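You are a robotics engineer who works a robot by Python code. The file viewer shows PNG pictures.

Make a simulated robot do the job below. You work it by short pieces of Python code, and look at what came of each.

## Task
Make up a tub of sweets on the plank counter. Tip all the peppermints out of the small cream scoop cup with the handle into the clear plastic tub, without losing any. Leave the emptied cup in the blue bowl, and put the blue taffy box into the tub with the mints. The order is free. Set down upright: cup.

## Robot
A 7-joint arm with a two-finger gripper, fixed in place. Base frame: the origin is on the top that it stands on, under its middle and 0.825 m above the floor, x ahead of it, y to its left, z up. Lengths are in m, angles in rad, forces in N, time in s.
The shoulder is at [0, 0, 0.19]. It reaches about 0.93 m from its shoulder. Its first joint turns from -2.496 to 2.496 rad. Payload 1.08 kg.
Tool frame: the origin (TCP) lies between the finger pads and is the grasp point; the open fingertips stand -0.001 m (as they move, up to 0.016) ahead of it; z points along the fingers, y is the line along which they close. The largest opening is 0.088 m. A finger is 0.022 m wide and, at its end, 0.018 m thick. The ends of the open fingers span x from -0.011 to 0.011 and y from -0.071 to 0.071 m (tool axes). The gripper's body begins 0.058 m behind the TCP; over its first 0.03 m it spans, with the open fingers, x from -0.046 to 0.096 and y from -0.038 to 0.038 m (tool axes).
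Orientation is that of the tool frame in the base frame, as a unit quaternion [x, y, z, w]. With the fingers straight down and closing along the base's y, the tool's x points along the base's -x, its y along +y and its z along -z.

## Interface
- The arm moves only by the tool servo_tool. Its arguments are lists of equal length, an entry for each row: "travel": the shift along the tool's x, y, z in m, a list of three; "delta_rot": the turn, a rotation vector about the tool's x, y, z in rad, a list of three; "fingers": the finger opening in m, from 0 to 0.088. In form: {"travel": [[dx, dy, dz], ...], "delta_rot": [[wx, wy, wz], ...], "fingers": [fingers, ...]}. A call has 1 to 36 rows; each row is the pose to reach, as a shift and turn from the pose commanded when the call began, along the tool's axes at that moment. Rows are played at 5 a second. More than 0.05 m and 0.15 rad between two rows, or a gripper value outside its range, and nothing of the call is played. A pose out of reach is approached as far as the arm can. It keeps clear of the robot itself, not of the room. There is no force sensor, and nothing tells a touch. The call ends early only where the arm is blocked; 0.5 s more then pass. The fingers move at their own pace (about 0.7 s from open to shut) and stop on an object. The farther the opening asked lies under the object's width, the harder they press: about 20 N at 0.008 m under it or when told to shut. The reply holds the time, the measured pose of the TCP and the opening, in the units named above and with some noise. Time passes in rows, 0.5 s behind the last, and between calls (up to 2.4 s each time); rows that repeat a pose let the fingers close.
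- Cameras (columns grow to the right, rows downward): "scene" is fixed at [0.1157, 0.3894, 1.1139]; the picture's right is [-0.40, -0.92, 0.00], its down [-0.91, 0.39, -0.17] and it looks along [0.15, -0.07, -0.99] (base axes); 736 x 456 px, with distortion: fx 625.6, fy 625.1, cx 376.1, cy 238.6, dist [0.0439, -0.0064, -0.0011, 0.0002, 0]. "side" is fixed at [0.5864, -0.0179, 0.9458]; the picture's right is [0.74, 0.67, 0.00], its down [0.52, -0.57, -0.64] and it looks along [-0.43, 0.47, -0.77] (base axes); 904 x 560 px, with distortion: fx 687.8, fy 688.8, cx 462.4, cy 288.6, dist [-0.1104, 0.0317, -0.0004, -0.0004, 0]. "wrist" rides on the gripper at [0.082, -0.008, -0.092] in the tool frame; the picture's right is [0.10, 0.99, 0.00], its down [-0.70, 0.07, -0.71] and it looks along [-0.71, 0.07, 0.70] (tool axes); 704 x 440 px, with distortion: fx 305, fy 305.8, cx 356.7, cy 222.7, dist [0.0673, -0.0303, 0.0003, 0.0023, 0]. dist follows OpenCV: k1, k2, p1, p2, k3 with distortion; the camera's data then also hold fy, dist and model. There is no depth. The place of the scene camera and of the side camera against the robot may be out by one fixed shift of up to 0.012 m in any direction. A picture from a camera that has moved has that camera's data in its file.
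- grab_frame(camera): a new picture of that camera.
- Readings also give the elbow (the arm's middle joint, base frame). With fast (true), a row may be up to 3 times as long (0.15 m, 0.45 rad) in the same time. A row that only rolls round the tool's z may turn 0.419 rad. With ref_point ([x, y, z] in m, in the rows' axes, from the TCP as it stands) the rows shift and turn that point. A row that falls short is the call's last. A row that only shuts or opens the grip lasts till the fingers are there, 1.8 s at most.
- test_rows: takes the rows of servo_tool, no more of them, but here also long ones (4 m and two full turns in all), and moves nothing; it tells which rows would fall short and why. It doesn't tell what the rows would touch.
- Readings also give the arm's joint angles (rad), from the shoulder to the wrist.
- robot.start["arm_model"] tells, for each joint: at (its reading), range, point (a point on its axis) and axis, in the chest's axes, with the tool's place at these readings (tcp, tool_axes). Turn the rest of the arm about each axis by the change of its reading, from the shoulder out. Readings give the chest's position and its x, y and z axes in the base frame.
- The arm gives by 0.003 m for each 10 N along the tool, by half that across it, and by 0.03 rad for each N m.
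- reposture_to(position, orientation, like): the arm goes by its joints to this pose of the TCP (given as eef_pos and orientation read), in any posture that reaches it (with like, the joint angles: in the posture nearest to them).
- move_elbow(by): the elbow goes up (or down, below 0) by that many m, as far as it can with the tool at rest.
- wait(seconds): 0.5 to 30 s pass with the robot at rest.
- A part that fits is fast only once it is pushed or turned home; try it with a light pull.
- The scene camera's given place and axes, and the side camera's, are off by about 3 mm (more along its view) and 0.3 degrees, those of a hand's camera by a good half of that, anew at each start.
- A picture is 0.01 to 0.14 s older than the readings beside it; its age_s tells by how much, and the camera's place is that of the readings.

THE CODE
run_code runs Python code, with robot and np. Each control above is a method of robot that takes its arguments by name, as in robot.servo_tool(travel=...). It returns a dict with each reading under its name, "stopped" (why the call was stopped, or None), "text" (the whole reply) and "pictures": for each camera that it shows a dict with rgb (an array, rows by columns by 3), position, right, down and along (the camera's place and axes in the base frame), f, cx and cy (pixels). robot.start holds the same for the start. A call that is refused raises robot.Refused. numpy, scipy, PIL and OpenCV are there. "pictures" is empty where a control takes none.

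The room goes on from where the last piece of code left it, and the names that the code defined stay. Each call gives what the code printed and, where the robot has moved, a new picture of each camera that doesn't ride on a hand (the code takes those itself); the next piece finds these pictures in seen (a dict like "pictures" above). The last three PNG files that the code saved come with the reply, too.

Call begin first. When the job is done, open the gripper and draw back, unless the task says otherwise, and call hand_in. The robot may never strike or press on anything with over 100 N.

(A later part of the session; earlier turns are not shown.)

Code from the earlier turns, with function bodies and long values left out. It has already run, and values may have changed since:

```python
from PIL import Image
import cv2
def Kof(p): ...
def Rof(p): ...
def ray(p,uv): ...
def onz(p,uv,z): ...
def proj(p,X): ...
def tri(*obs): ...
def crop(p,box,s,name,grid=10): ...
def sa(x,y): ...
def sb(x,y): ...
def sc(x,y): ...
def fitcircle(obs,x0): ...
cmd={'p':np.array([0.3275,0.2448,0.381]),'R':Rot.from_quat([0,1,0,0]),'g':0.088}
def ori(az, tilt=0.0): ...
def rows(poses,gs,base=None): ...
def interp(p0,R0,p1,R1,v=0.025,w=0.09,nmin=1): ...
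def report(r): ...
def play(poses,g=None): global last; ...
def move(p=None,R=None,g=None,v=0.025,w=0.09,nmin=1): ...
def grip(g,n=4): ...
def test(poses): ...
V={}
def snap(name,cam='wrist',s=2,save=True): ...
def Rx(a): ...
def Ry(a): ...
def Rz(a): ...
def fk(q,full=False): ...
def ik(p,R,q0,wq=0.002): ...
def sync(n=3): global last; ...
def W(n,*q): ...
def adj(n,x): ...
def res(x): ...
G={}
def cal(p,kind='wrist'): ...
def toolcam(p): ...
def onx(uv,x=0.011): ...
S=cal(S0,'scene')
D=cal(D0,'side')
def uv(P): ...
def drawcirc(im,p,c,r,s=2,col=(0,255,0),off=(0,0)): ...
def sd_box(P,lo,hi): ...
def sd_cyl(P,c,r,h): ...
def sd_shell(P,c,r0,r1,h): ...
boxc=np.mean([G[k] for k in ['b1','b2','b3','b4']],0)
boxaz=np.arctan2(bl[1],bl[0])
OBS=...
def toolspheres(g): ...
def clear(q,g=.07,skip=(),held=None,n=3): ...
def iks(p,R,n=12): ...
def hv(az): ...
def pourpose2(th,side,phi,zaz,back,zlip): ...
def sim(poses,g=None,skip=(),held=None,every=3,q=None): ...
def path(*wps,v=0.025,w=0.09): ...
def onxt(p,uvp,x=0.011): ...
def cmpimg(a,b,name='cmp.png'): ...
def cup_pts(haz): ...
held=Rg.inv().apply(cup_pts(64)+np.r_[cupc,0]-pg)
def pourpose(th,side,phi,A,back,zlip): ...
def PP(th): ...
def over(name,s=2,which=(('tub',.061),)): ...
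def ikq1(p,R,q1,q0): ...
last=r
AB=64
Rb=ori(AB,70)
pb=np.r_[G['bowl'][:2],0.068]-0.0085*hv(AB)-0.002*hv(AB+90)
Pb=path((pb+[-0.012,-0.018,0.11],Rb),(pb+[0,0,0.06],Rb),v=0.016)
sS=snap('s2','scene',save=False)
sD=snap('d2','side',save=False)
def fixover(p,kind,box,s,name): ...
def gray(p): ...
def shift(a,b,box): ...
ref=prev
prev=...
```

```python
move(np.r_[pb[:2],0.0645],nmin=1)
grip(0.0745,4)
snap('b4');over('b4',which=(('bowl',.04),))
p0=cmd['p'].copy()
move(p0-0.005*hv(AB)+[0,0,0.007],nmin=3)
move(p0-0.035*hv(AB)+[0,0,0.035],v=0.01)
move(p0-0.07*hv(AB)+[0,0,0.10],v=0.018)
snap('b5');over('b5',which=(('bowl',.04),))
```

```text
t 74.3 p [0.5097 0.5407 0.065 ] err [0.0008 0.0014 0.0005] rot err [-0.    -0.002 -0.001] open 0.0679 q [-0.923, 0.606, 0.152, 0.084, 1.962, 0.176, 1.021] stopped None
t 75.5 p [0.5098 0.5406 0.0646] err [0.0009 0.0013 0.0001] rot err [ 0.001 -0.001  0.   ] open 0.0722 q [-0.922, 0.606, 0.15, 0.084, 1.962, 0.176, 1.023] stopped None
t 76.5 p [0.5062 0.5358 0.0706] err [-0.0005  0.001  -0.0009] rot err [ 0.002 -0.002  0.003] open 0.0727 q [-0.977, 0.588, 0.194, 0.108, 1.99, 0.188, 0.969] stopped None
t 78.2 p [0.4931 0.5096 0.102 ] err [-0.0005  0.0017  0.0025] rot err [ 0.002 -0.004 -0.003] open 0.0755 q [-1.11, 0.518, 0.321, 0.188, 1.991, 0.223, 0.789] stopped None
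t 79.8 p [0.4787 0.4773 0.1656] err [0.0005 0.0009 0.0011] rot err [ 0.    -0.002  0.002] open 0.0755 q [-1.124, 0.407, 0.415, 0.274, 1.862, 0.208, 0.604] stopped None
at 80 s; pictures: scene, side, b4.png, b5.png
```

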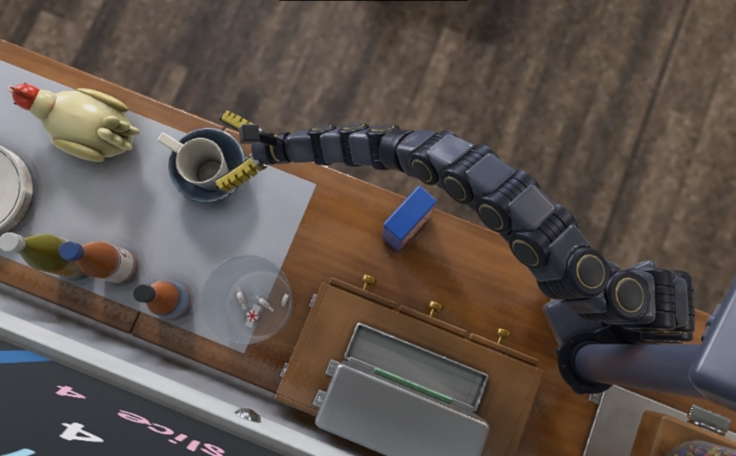

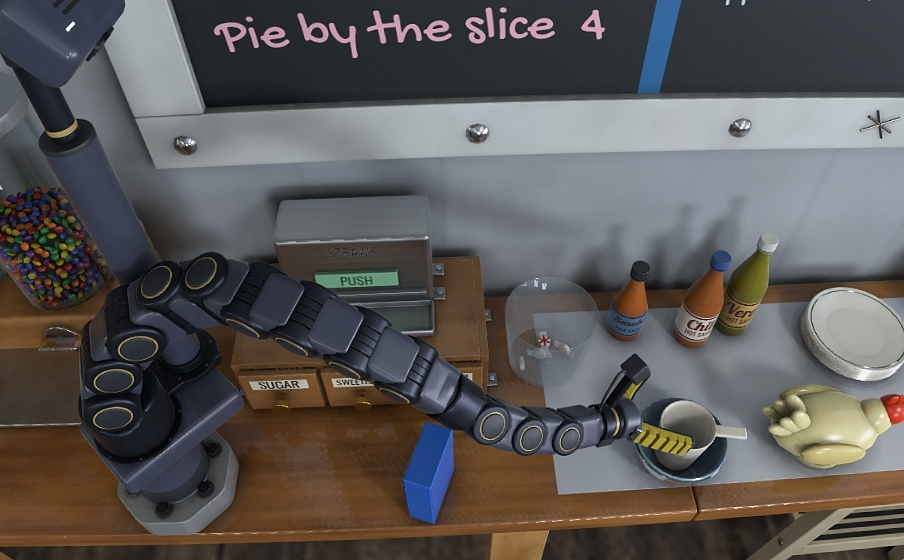

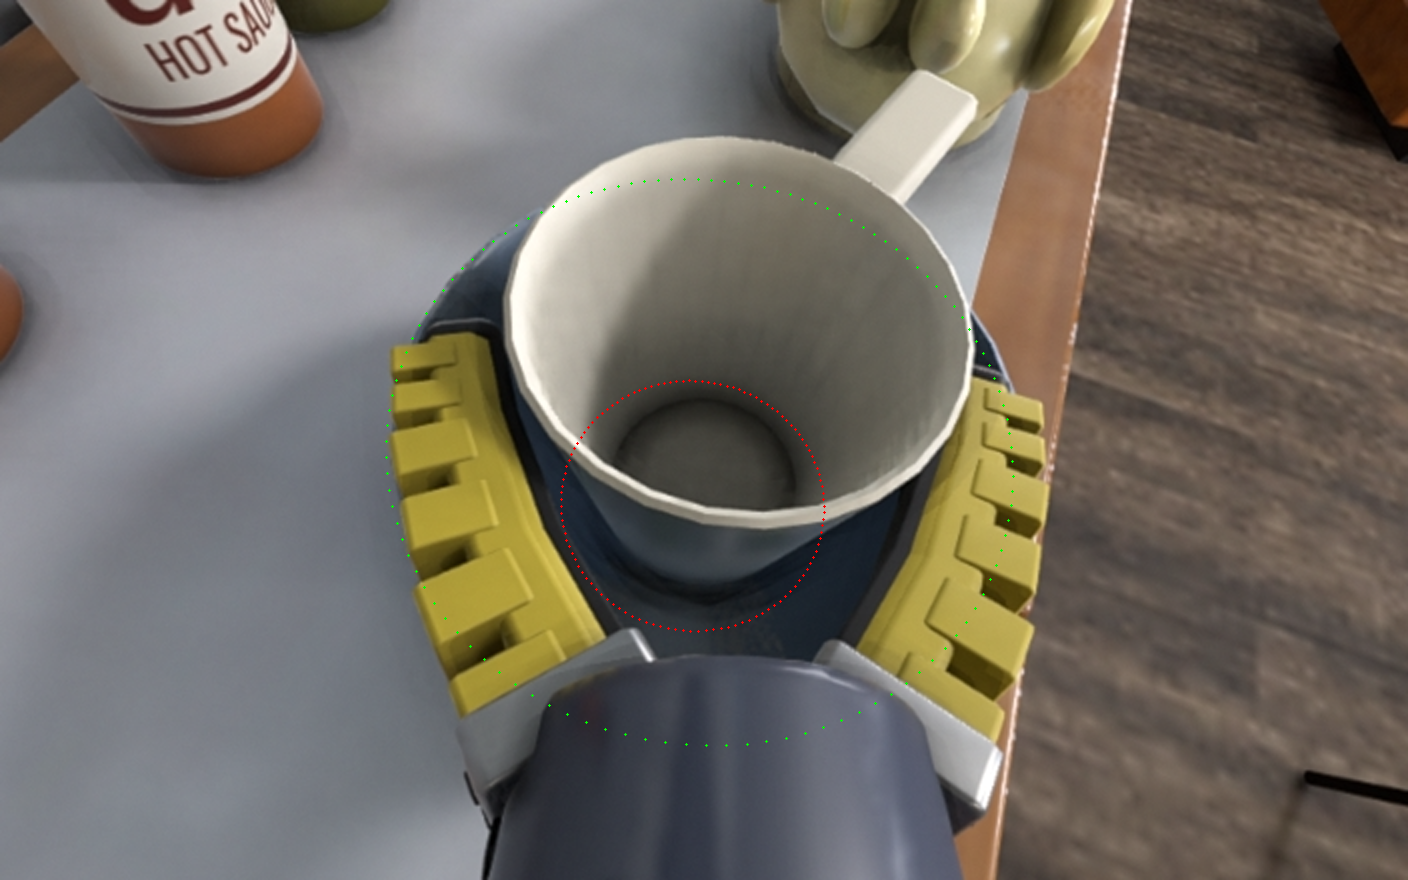

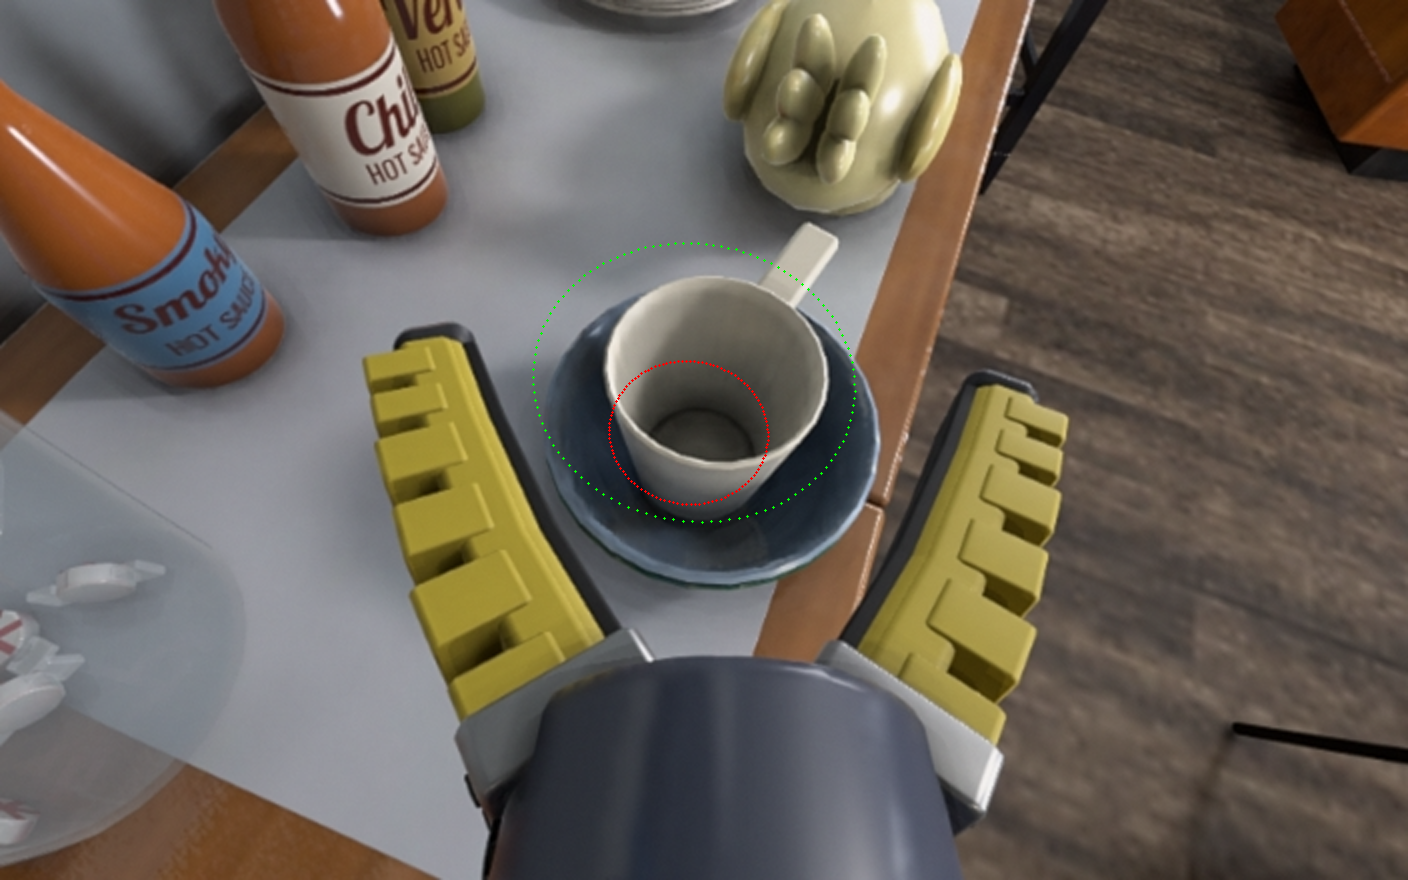

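```python
P3=path(([0.43,0.40,0.24],ori(80,55)),([0.33,0.27,0.27],ori(130,20)))
sim(P3,.075,['cup'],None,0)
play(P3)
sS=snap('s3','scene',save=False);sD=snap('d3','side',save=False)
a=crop(sS,(130,100,280,250),5,'a.png');b=crop(sD,(620,360,770,510),5,'a.png')
Image.fromarray(np.hstack([a,b])).save('a.png')
```

```text
worst (0.106, 'tub', 24)
t 84.7 p [0.3294 0.2708 0.2711] err [-0.0006  0.0008  0.0011] rot err [ 0.003 -0.     0.   ] open 0.0755 q [-0.187, 0.171, -0.281, 0.344, 0.845, 0.459, 1.08] stopped None
at 85 s; pictures: scene, side, a.png
```

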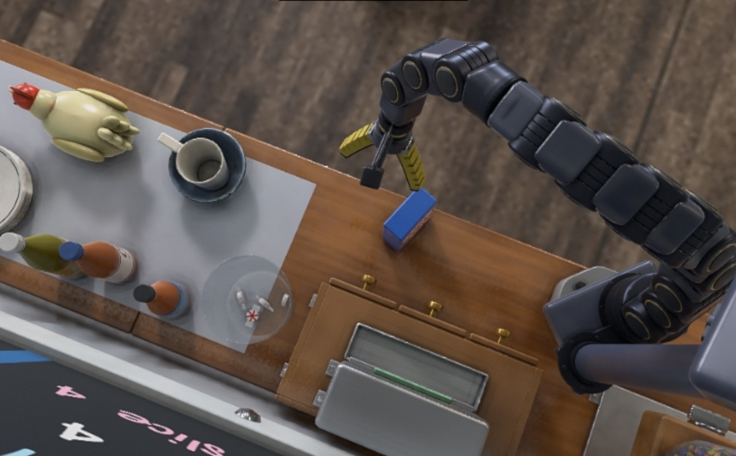

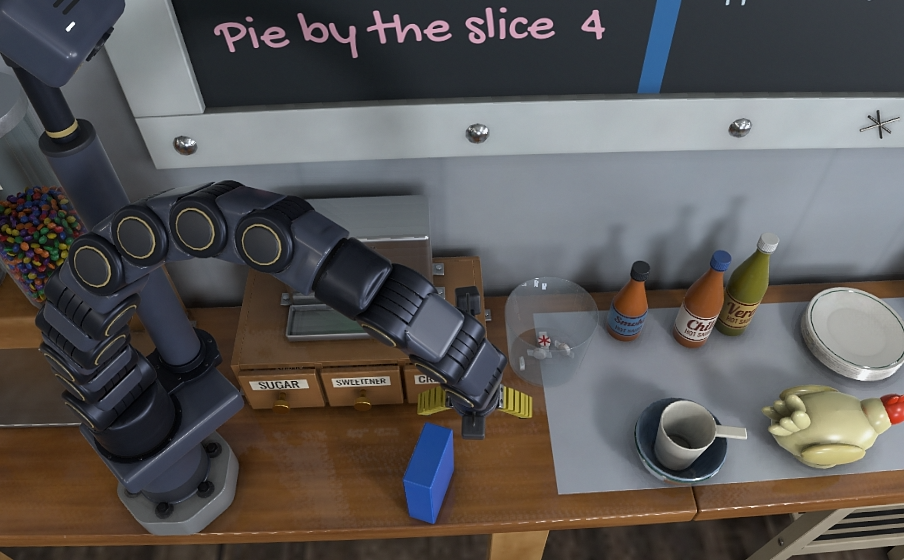

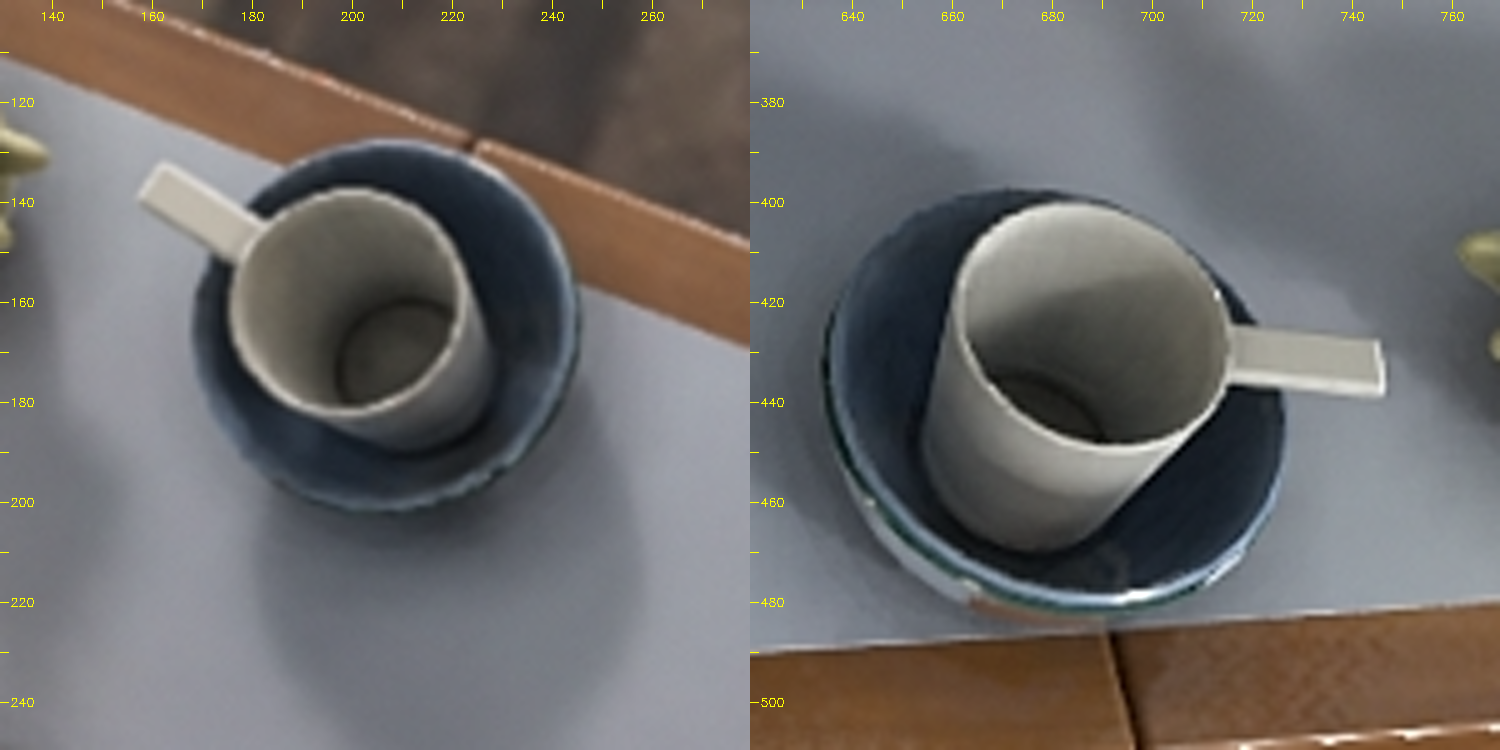

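```python
f1=lambda x,y:(130+x/5-.5,100+y/5-.5);f2=lambda x,y:(620+(x-750)/5-.5,360+y/5-.5)
pb5=cal(V['b5'])
bw,e=fitcircle([(S,[f1(*q) for q in [(390,140),(193,330),(385,511),(578,320)]]),(D,[f2(*q) for q in [(1020,190),(829,370),(1110,602),(1286,425)]]),(pb5,[sc(*q) for q in [(545,430),(720,583),(880,440)]])],G['bowl']);print('bowl',bw,e,'shift',bw[:2]-G['bowl'][:2],np.linalg.norm(bw[:2]-G['bowl'][:2]))
cu,e=fitcircle([(S,[f1(*q) for q in [(352,188),(231,300),(345,418),(470,300)]]),(D,[f2(*q) for q in [(1070,202),(956,305),(1115,453),(1233,345)]]),(pb5,[sc(*q) for q in [(605,365),(712,276),(828,378),(720,469)]])],np.r_[G['bowl'][:2],.09,.04]);print('cup rim',cu,e)
B_=np.array([onz(S,f1(410,452),.005),onz(S,f1(470,432),.005),onz(D,f2(1030,551),.005),onz(D,f2(940,505),.005),onz(D,f2(1085,535),.005),onz(pb5,sc(700,517),.005)])
print('base radii about rim centre',np.hypot(*(B_[:,:2]-cu[:2]).T))
G['bowl0']=G['bowl'].copy();G['bowl']=bw;G['cup']=cu
OBS['cup']=lambda P:sd_cyl(P,G['cup'],.04,.092)
a=crop(sS,(190,240,310,360),7,'a.png');b=crop(sD,(490,270,610,390),7,'a.png')
drawcirc(a,S,G['tub'],G['tub'][3],7,off=(190,240));drawcirc(b,D,G['tub'],G['tub'][3],7,off=(490,270))
Image.fromarray(np.hstack([a,b])).save('a.png')
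```

```text
bowl [0.5091 0.5242 0.0572 0.0671] 0.0006915402864624415 shift [-0.0017 -0.0236] 0.02368259052006899
cup rim [0.5088 0.5286 0.0893 0.0402] 0.0015757008785085708
base radii about rim centre [0.0316 0.0328 0.0306 0.0309 0.03   0.0294]
at 85 s; pictures: a.png
```

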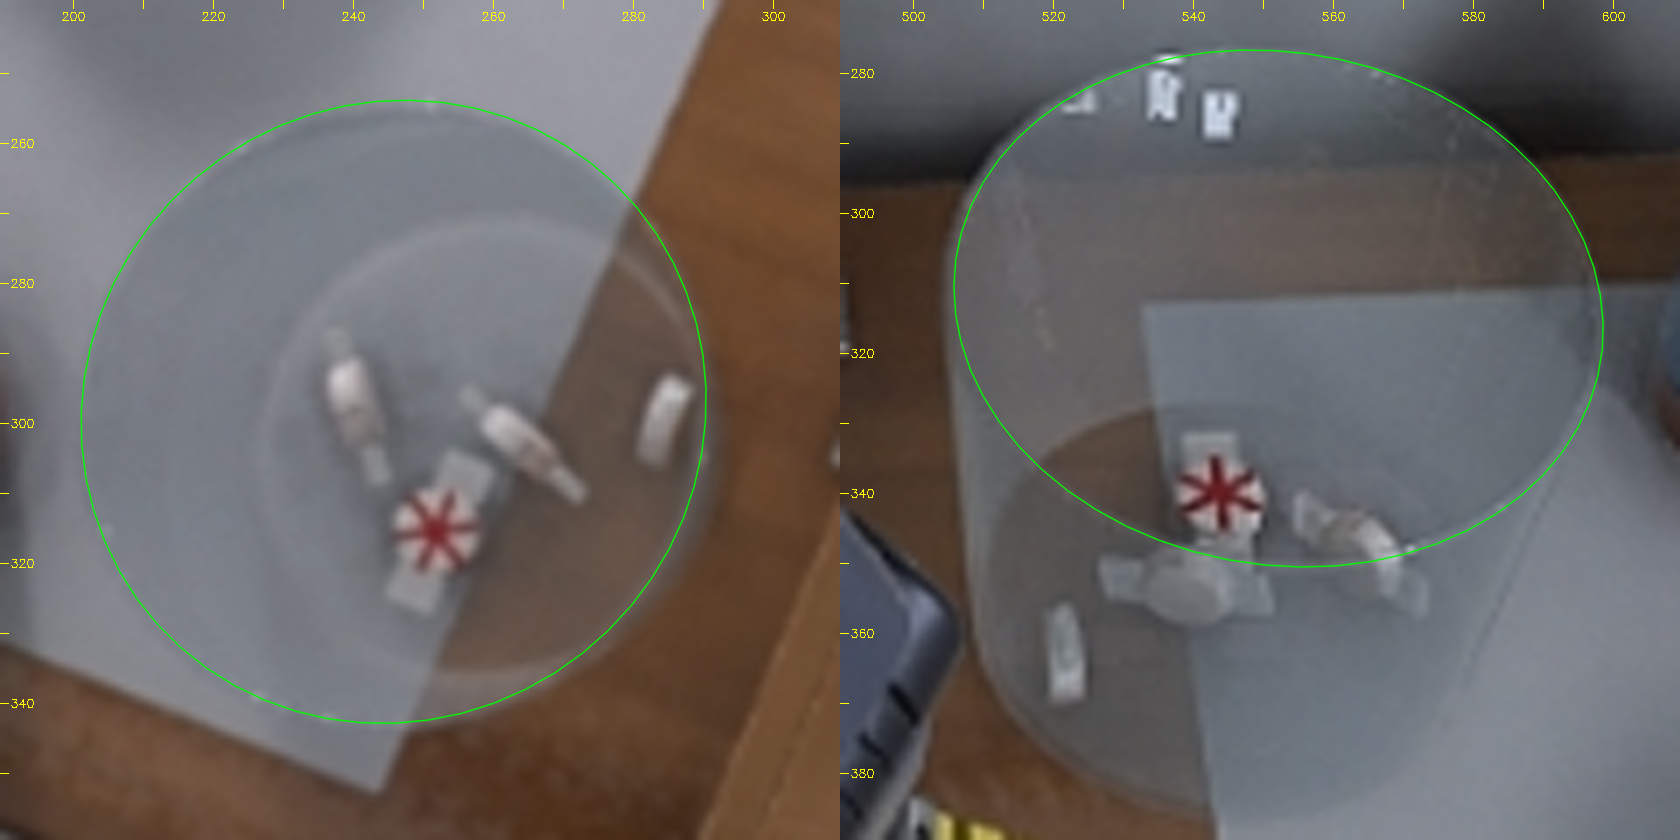

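```python
P4=path(([0.28,0.49,0.22],ori(100,62)))
sim(P4,.088,[],None,4);test(P4)
play(P4,0.088)
snap('t1');over('t1')
```

```text
0 [0.328 0.28  0.268] [-0.2   0.17 -0.28  0.35  0.88  0.45  1.09] 0.0 [(0.131, 'box', 24), (0.185, 'cab', 24)]
4 [0.312 0.349 0.252] [-0.3   0.2  -0.25  0.37  1.13  0.4   1.09] 0.0 [(0.118, 'box', 24), (0.134, 'cab', 24)]
8 [0.293 0.431 0.233] [-0.47  0.24 -0.2   0.41  1.54  0.34  0.94] 0.0 [(0.106, 'cab', 24), (0.107, 'tray', 24)]
12 [0.28 0.49 0.22] [-0.61  0.28 -0.15  0.42  1.89  0.32  0.74] 0.0 [(0.086, 'tub', 24), (0.099, 'cab', 24)]
worst (0.086, 'tub', 24)
every row is in reach
t 87.8 p [0.2805 0.4917 0.2195] err [ 0.0005  0.0017 -0.0005] rot err [ 0.002 -0.001  0.001] open 0.0876 q [-0.843, 0.281, 0.134, 0.417, 1.546, 0.257, 0.695] stopped None
at 88 s; pictures: scene, side, t1.png
```

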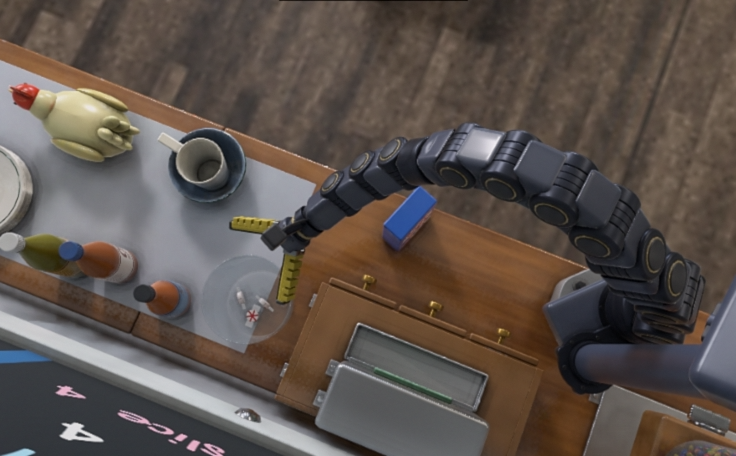

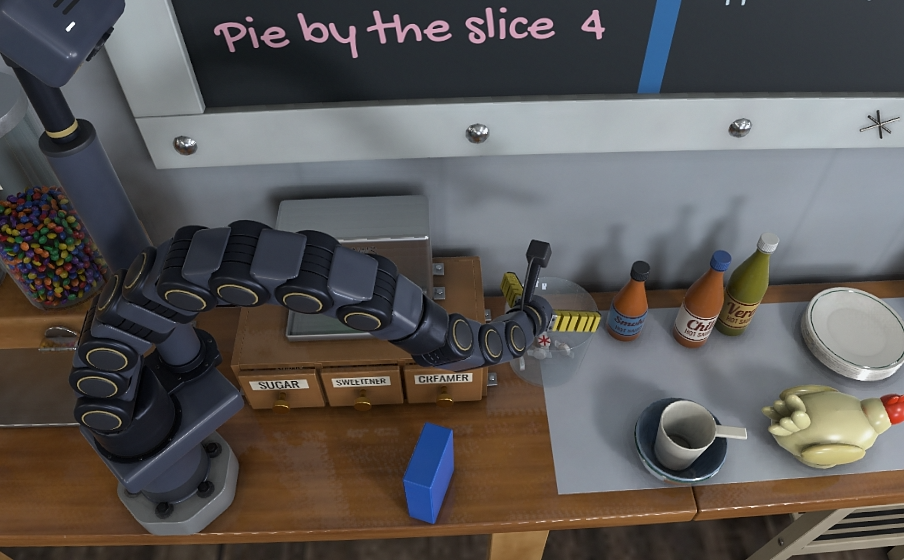

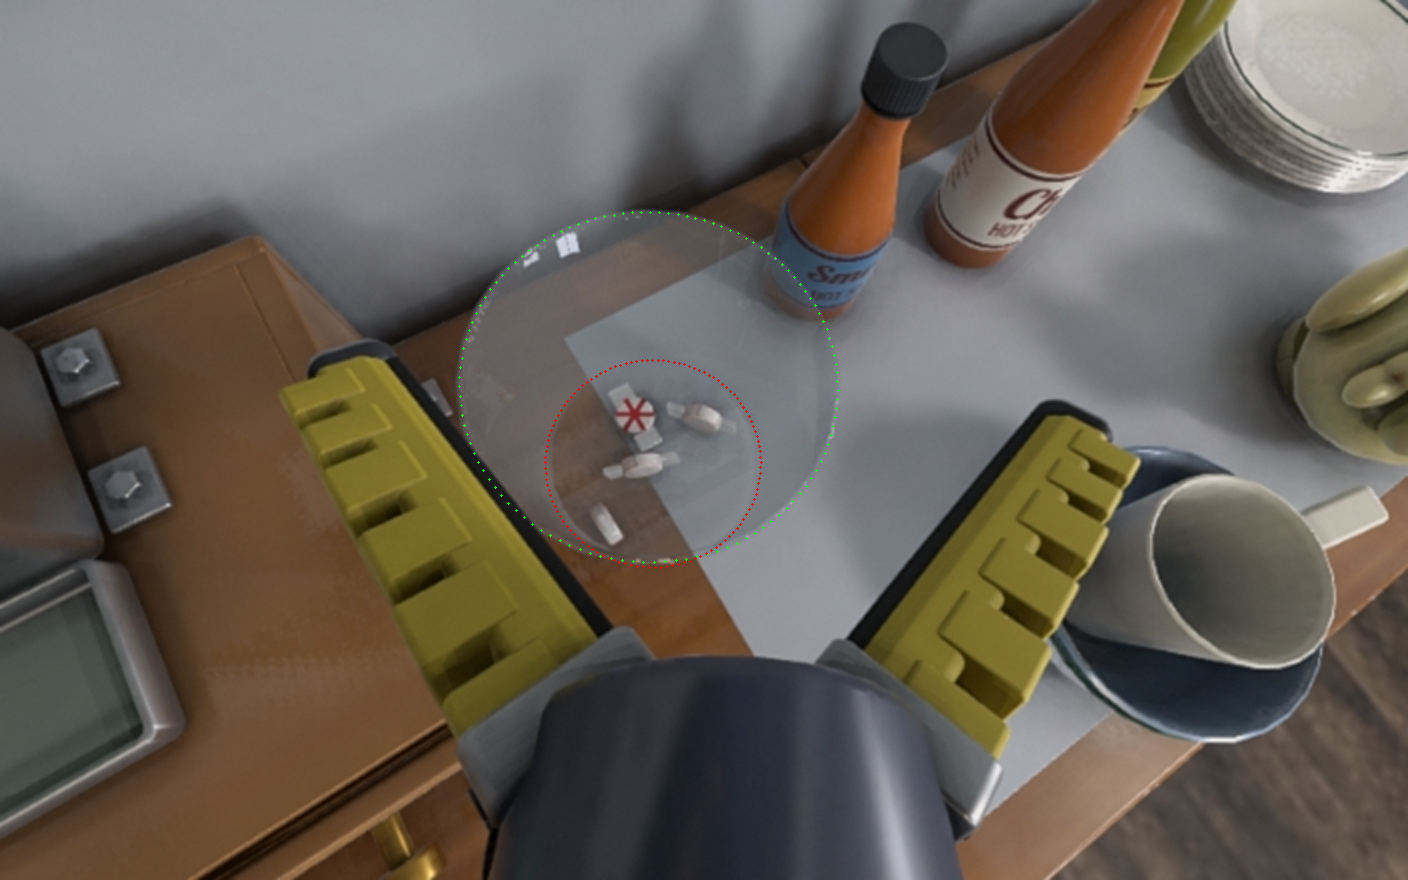

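```python
t1=cal(V['t1'])
g1=lambda x,y:(190+x/7-.5,240+y/7-.5);g2=lambda x,y:(490+(x-840)/7-.5,270+y/7-.5)
M={}
for n,o in {'M1':[(S,g1(355,405)),(D,g2(1362,548)),(t1,sc(702,418))],'M1a':[(S,g1(335,330)),(D,g2(1428,595)),(t1,sc(735,429))],'M1b':[(S,g1(380,484)),(D,g2(1297,510)),(t1,sc(668,408))],
'M2':[(S,g1(436,529)),(D,g2(1220,492)),(t1,sc(634,414))],'M3':[(S,g1(522,443)),(D,g2(1187,588)),(t1,sc(642,465))],'M3a':[(S,g1(463,392)),(D,g2(1272,592)),(t1,sc(677,457))],'M3b':[(S,g1(583,493)),(D,g2(1100,575)),(t1,sc(604,472))],
'M4':[(S,g1(664,420)),(D,g2(1066,652)),(t1,sc(606,525))]}.items():
    P,e=tri(*o);M[n]=P;print(n,P,P[:2]-G['tub'][:2],e)
tb,e=fitcircle([(S,[g1(*q) for q in [(410,103),(85,430),(385,728),(712,400)]]),(D,[g2(*q) for q in [(1250,50),(948,280),(1300,567),(1600,330)]]),(t1,[sc(*q) for q in [(650,210),(457,385),(660,563),(837,390)]])],G['tub']);print('tub',tb,e)
fl=np.array([onz(S,g1(*q),.003) for q in [(490,222),(266,460),(470,665),(695,440)]]);print(np.hypot(*(fl[:,:2]-tb[:2]).T))
crop(V['t1'],(260,165,400,300),7,'a.png')
```

```text
M1 [0.2738 0.5621 0.017 ] [0.02   0.0249] [0.0007, 0.0006, 0.001]
M1a [0.2934 0.5599 0.0189] [0.0396 0.0227] [0.0006, 0.0006, 0.0008]
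M1b [0.2535 0.5648 0.0105] [-0.0003  0.0277] [0.0005, 0.0008, 0.0009]
M2 [0.2368 0.5559 0.012 ] [-0.017   0.0187] [0.0005, 0.0006, 0.0002]
M3 [0.2484 0.5281 0.0129] [-0.0054 -0.0091] [0.0003, 0.0006, 0.0005]
M3a [0.2659 0.536  0.0194] [ 0.0121 -0.0012] [0.0006, 0.0004, 0.0009]
M3b [0.2301 0.519  0.011 ] [-0.0238 -0.0182] [0.0007, 0.0011, 0.0007]
M4 [0.2393 0.4923 0.0166] [-0.0145 -0.0449] [0.0007, 0.0003, 0.0009]
tub [0.2529 0.5368 0.1212 0.0714] 0.000798130320463622
[0.0566 0.0572 0.0563 0.0519]
at 88 s; pictures: a.png
```

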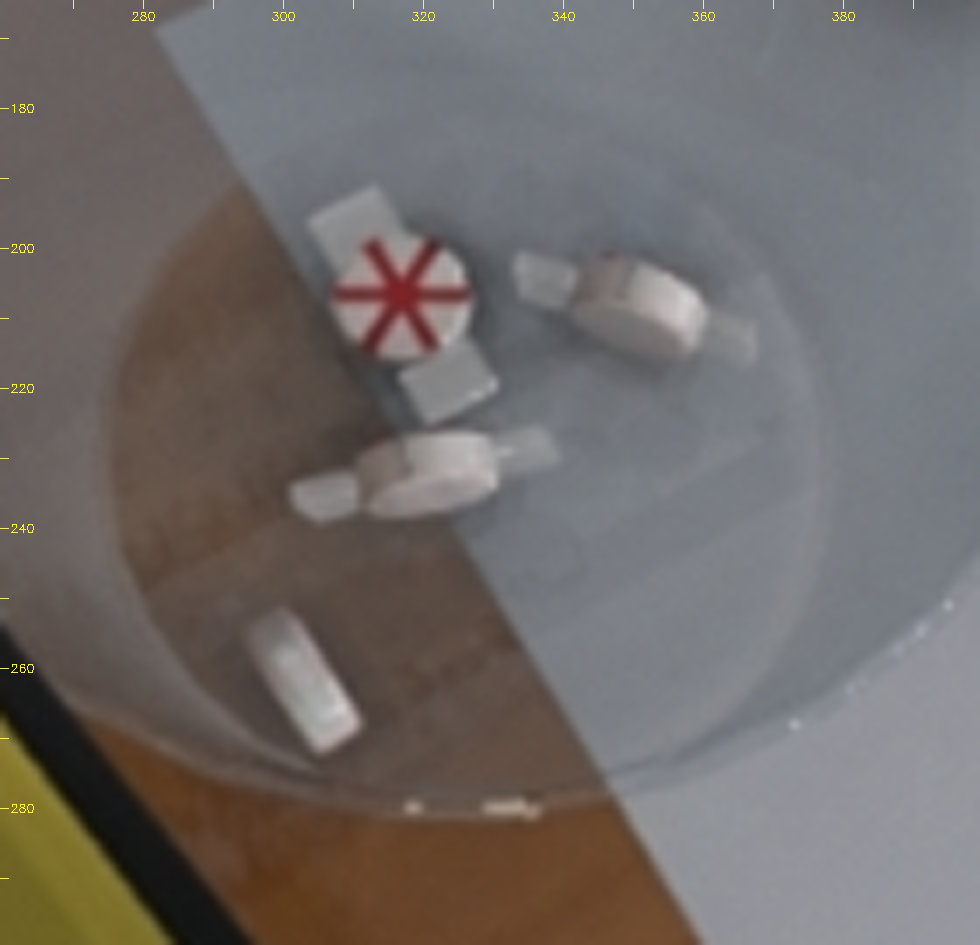

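```python
G['tub']=tb
OBS['bowl']=lambda P:sd_shell(P,G['bowl'],.05,.066,.058)
TB=20;Rbx=ori(np.degrees(boxaz)+180,-TB)
pbx=np.r_[boxc[:2],0.104]
# check tub poses for the box
q=np.array([-1.1,.4,0,.1,0,.4,.3])
for z in (0.255,0.2,0.14,0.107):
    q,e,er=ik(np.r_[tb[:2]+0.012*hv(-45)[:2],z],ori(225,-TB),q);print(z,q.round(2),round(e+.2*er,4),clear(q,.04,['box']))
hov=pbx-0.075*Rbx.apply([0,0,1])
P5=path(([0.32,0.32,0.26],ori(140,15)),([0.31,0.25,0.24],ori(225,0)),(hov,Rbx),w=0.11)
print(len(P5));sim(P5,.062,[],None,5)
test(P5[1::2])
```

```text
0.255 [-1.1   0.3  -0.05  0.21 -0.08  0.35  0.43] 0.0 [(0.07, 'disp', 14), (0.078, 'wall', 18), (0.124, 'tub', 24)]
0.2 [-1.09  0.32 -0.06  0.24 -0.09  0.29  0.46] 0.0 [(0.055, 'disp', 14), (0.071, 'tub', 24), (0.078, 'wall', 18)]
0.14 [-1.08  0.36 -0.07  0.26 -0.12  0.24  0.5 ] 0.0 [(0.02, 'tub', 24), (0.055, 'disp', 14), (0.06, 'tray', 14)]
0.107 [-1.07  0.38 -0.07  0.26 -0.14  0.22  0.52] 0.0 [(0.014, 'tub', 24), (0.028, 'cab', 14), (0.041, 'tray', 14)]
46
0 [0.282 0.482 0.222] [-0.81  0.28  0.11  0.41  1.47  0.26  0.76] 0.0 [(0.087, 'tub', 24), (0.103, 'cab', 24)]
5 [0.298 0.413 0.238] [-0.6   0.24 -0.04  0.37  0.97  0.33  1.13] 0.0 [(0.11, 'cab', 24), (0.121, 'tray', 24)]
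10 [0.316 0.338 0.256] [-0.49  0.22 -0.13  0.32  0.59  0.42  1.21] 0.0 [(0.12, 'box', 24), (0.149, 'cab', 24)]
15 [0.319 0.312 0.258] [-0.48  0.21 -0.15  0.32  0.48  0.44  1.02] 0.0 [(0.121, 'box', 24), (0.159, 'cab', 20)]
20 [0.316 0.29  0.251] [-0.51  0.2  -0.15  0.34  0.4   0.42  0.58] 0.0 [(0.114, 'box', 24), (0.15, 'cab', 20)]
25 [0.312 0.266 0.245] [-0.55  0.17 -0.13  0.38  0.31  0.38  0.1 ] 0.0 [(0.11, 'box', 24), (0.145, 'cab', 20)]
30 [0.31 0.25 0.24] [-0.59  0.15 -0.11  0.42  0.24  0.33 -0.23] 0.0 [(0.104, 'box', 20), (0.145, 'cab', 20)]
35 [0.303 0.24  0.221] [-0.6   0.14 -0.02  0.47  0.18  0.26 -0.64] 0.0 [(0.087, 'box', 20), (0.135, 'cab', 20)]
40 [0.294 0.226 0.194] [-0.57  0.14  0.13  0.51  0.02  0.2  -1.2 ] 0.0 [(0.061, 'box', 20), (0.131, 'cab', 20)]
45 [0.287 0.216 0.174] [-0.53  0.16  0.24  0.52 -0.12  0.2  -1.58] 0.0 [(0.045, 'box', 24), (0.135, 'cab', 20)]
worst (0.045, 'box', 24)
would fall short: row 22 (row 22: joint 4 at its end (1 is at the shoulder); short by 0.004 m and 2.042 rad; another posture of the arm reaches the last pose)
at 88 s; pictures: scene, side
```

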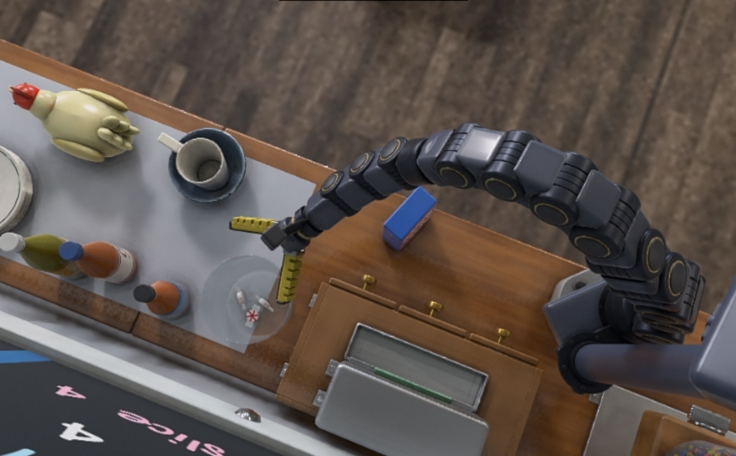

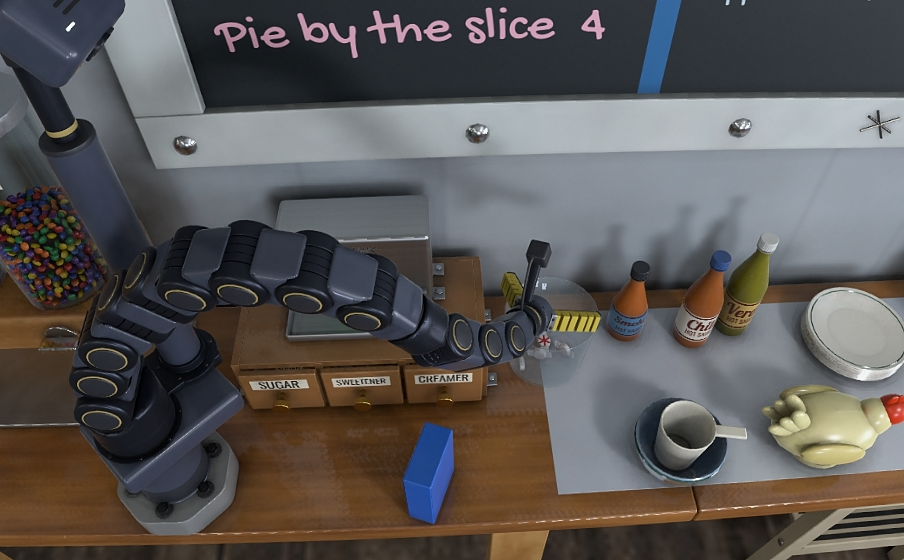

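```python
play(path(([0.32,0.32,0.26],ori(140,15)),([0.31,0.25,0.24],ori(225,0)),w=0.11),0.064)
P6=path((hov,Rbx),w=0.1)
r=test(P6)
if 'every row' in r['text']:
    play(P6)
    snap('x1')
    p=cal(V['x1']);im=cv2.resize(p['rgb'],None,fx=2,fy=2,interpolation=cv2.INTER_CUBIC)
    for k in ['b1','b2','b3','b4']:
        x,y=(proj(p,G[k])[0]+.5)*2-.5;cv2.circle(im,(int(x),int(y)),4,(0,255,0),1)
    Image.fromarray(im).save('x1.png')
```

```text
t 94.4 p [0.3094 0.2509 0.2396] err [-0.0006  0.0009 -0.0004] rot err [-0.002 -0.001  0.003] open 0.0651 q [-0.394, 0.138, -0.326, 0.407, 0.668, 0.37, -0.433] stopped None
every row is in reach
t 98.2 p [0.2853 0.216  0.1753] err [-0.002   0.0004  0.0008] rot err [ 0.001 -0.004 -0.   ] open 0.0651 q [-0.485, 0.164, 0.141, 0.522, 0.183, 0.192, -1.794] stopped None
at 98 s; pictures: scene, side, x1.png
```

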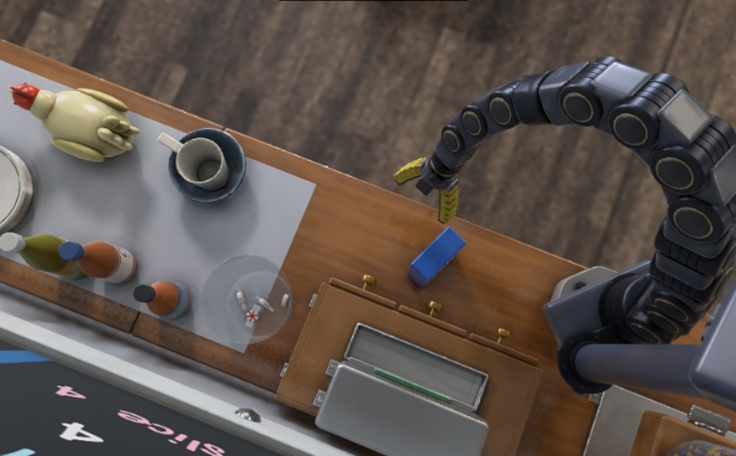

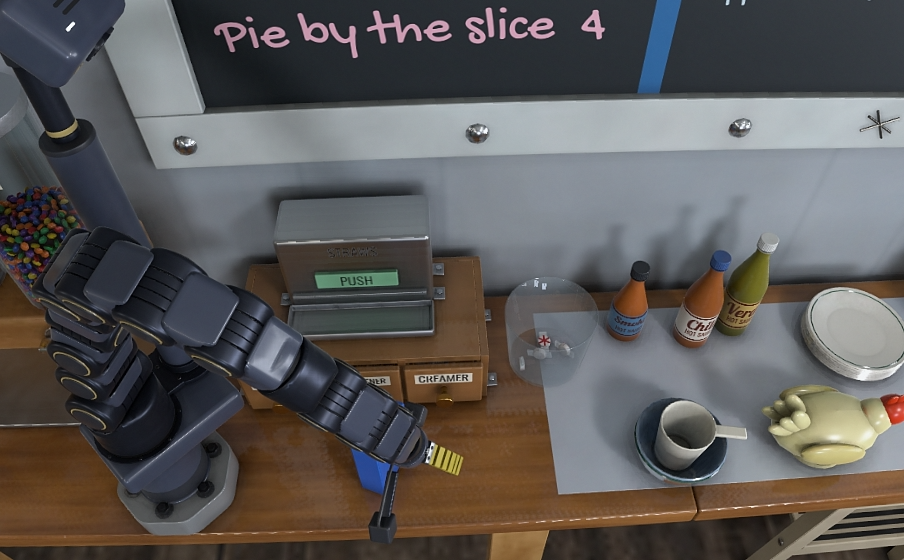

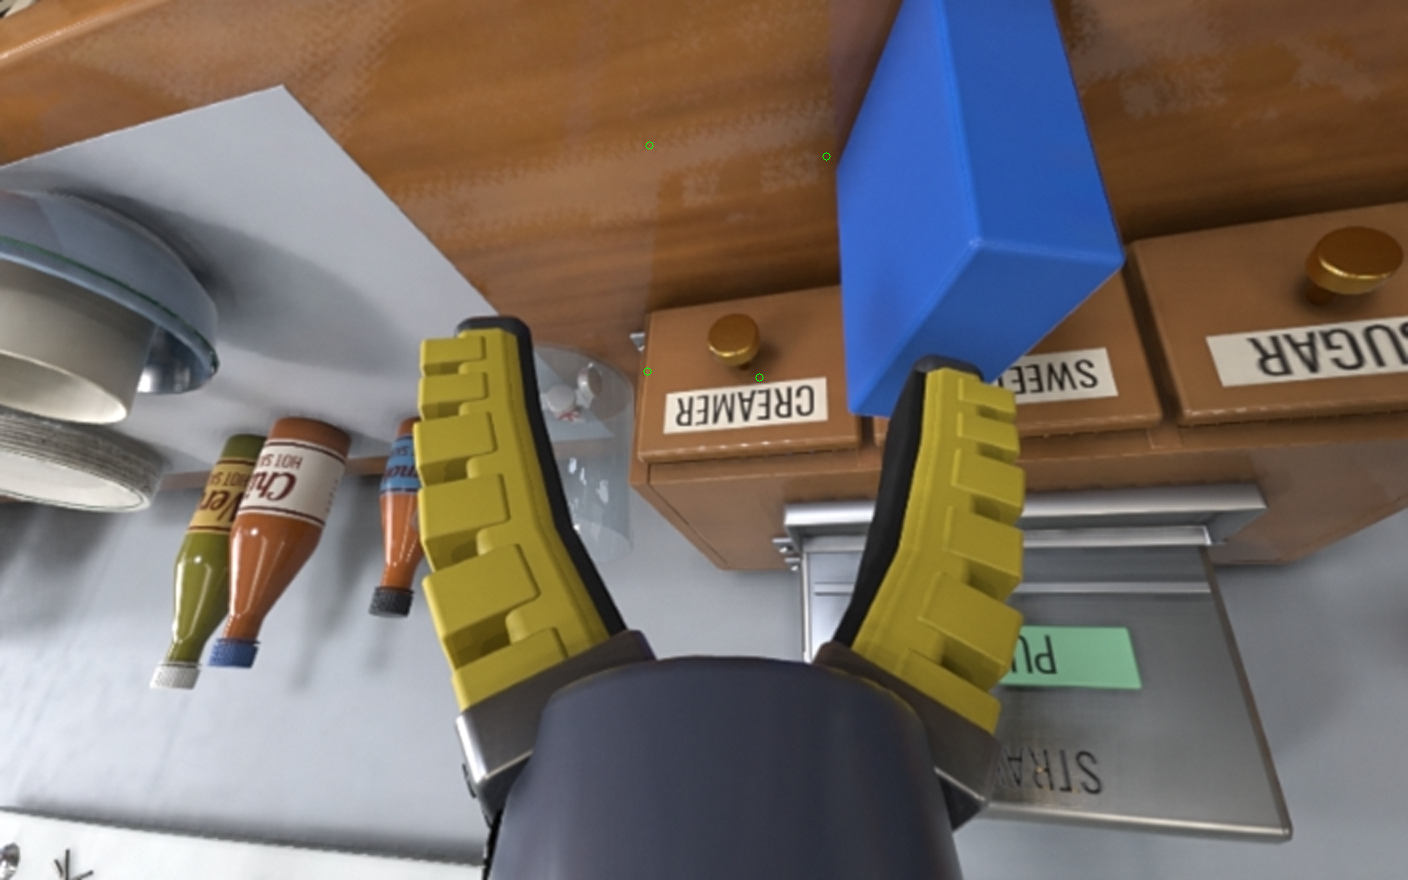

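```python
r=robot.wait(seconds=2);report(r)
sS=snap('s4','scene',save=False);sD=snap('d4','side',save=False);snap('x2',save=False)
print('box shift in wrist picture',shift(V['x1'],V['x2'],(420,20,570,170)))
crop(sS,(385,205,490,310),8,'a.png')
crop(V['x2'],(400,0,600,220),4,'b.png')
```

```text
t 100.2 p [0.2852 0.216  0.175 ] err [-0.0021  0.0004  0.0005] rot err [ 0.    -0.004 -0.002] open 0.0651 q [-0.485, 0.164, 0.141, 0.522, 0.183, 0.192, -1.792] stopped None
box shift in wrist picture [0.07 0.13]
at 100 s; pictures: scene, side, a.png, b.png
```

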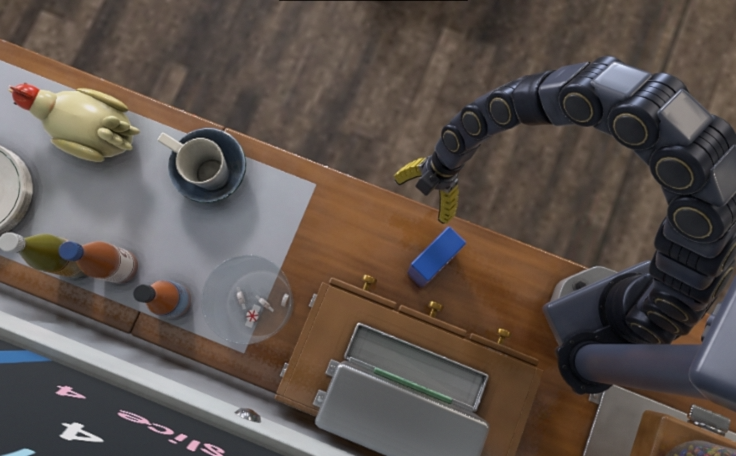

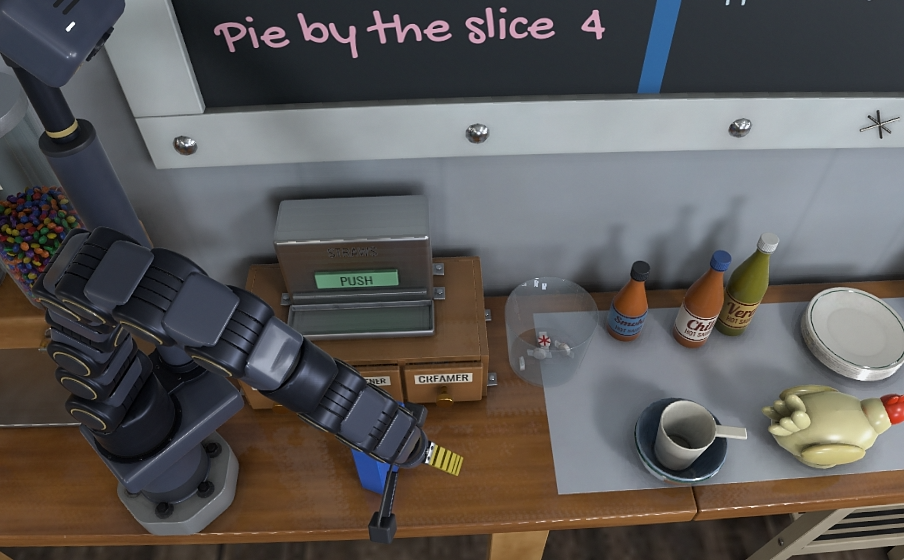

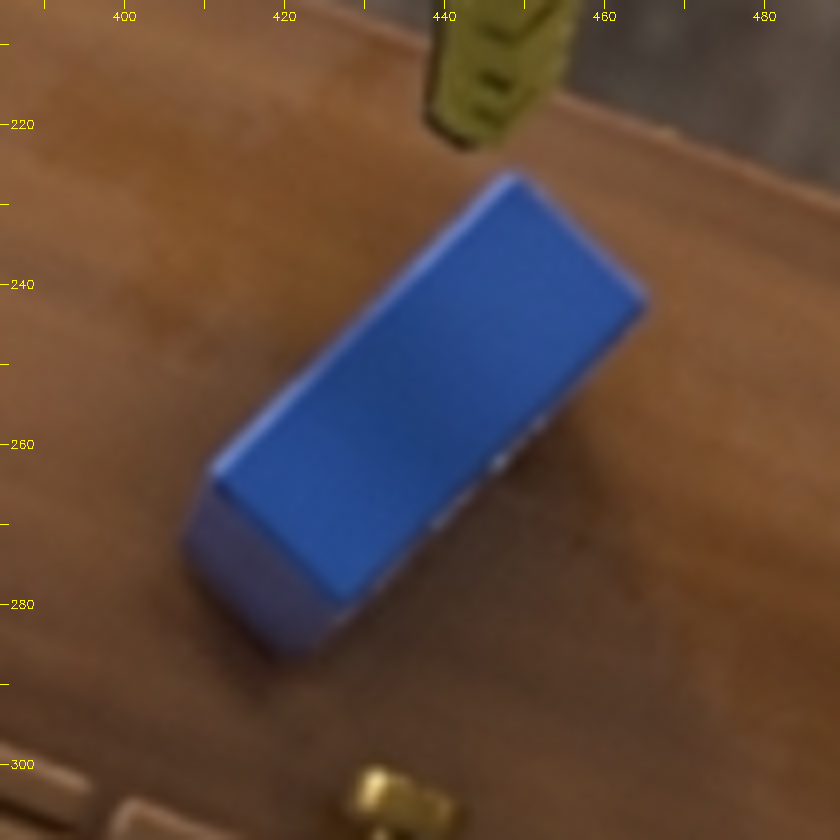

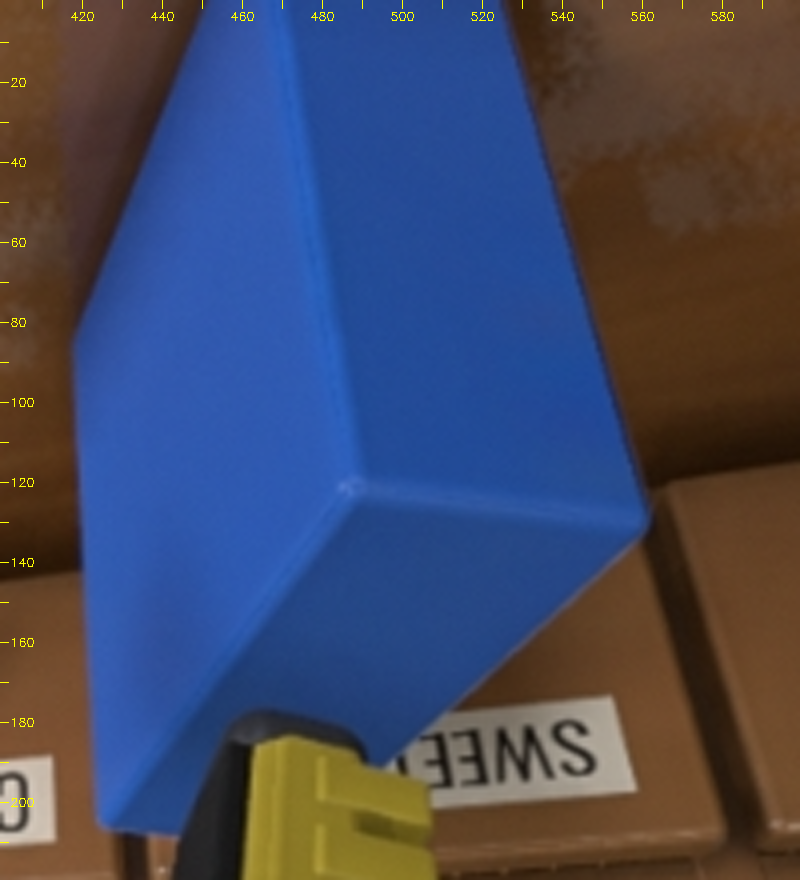

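```python
h1=lambda x,y:(385+x/8-.5,205+y/8-.5);h2=lambda x,y:(400+x/4-.5,y/4-.5);x2=cal(V['x2'])
N={}
for k,(a,b) in {'b1':((513,168),(350,485)),'b2':((653,298),(650,525)),'b4':((210,470),(100,828)),'b3':((345,603),None)}.items():
    N[k]=onz(S,h1(*a),0.1233)
    print(k,N[k],(tri((S,h1(*a)),(x2,h2(*b))),onz(x2,h2(*b),.1233)) if b else '')
oldc=boxc.copy()
boxc=np.mean(list(N.values()),0);bl=(N['b3']+N['b4']-N['b1']-N['b2'])/2;boxaz=np.arctan2(bl[1],bl[0]);print(boxc,np.degrees(boxaz),np.linalg.norm(bl),'moved',boxc-oldc,uv(boxc))
Rbx=ori(np.degrees(boxaz)+180,-TB);pbx=np.r_[boxc[:2],0.104];hov=pbx-0.06*Rbx.apply([0,0,1])
P7=path((hov,Rbx),v=0.015);q=sim(P7,.064,[],None,3)
sim(interp(hov,Rbx,pbx,Rbx,.015),.064,['box'],None,2,q);test(P7+[(pbx,Rbx)])
```

```text
b1 [0.2313 0.1908 0.1233] ((array([0.232 , 0.1913, 0.122 ]), [0.0009, 0.0009]), array([0.2339, 0.1911, 0.1233]))
b2 [0.1956 0.1759 0.1233] ((array([0.1963, 0.1771, 0.1224]), [0.0014, 0.0014]), array([0.1984, 0.1777, 0.1233]))
b4 [0.1992 0.2727 0.1233] ((array([0.1998, 0.2731, 0.1229]), [0.0007, 0.0007]), array([0.201 , 0.273 , 0.1233]))
b3 [0.1638 0.2588 0.1233] 
[0.1975 0.2245 0.1233] 111.1834882593006 0.08831970791568716 moved [-0.0794 -0.0145 -0.    ] [0.297  0.0345 0.1233]
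0 [0.28  0.215 0.173] [-0.48  0.16  0.14  0.53  0.19  0.19 -1.79] 0.0 [(0.038, 'box', 20), (0.13, 'cab', 20)]
3 [0.246 0.21  0.167] [-0.49  0.14  0.15  0.58  0.21  0.14 -1.78] 0.0 [(0.031, 'box', 20), (0.109, 'cab', 20)]
6 [0.212 0.206 0.162] [-0.5   0.12  0.15  0.62  0.23  0.09 -1.77] 0.0 [(0.031, 'box', 20), (0.088, 'cab', 20)]
7 [0.205 0.205 0.16 ] [-0.51  0.12  0.16  0.63  0.23  0.08 -1.77] 0.0 [(0.034, 'box', 20), (0.084, 'cab', 20)]
worst (0.029, 'box', 20)
0 [0.204 0.208 0.154] [-0.51  0.12  0.16  0.63  0.23  0.07 -1.78] 0.0 [(0.078, 'cab', 20), (0.129, 'tray', 20)]
2 [0.201 0.215 0.132] [-0.54  0.15  0.18  0.63  0.23  0.04 -1.79] 0.0 [(0.064, 'cab', 20), (0.12, 'counter', 24)]
4 [0.198 0.222 0.111] [-0.57  0.18  0.2   0.63  0.22  0.01 -1.81] 0.0 [(0.054, 'cab', 20), (0.099, 'counter', 24)]
5 [0.197 0.225 0.104] [-0.58  0.19  0.21  0.63  0.22  0.   -1.81] 0.0 [(0.052, 'cab', 20), (0.092, 'counter', 24)]
worst (0.052, 'cab', 20)
every row is in reach
at 100 s; pictures: scene, side
```

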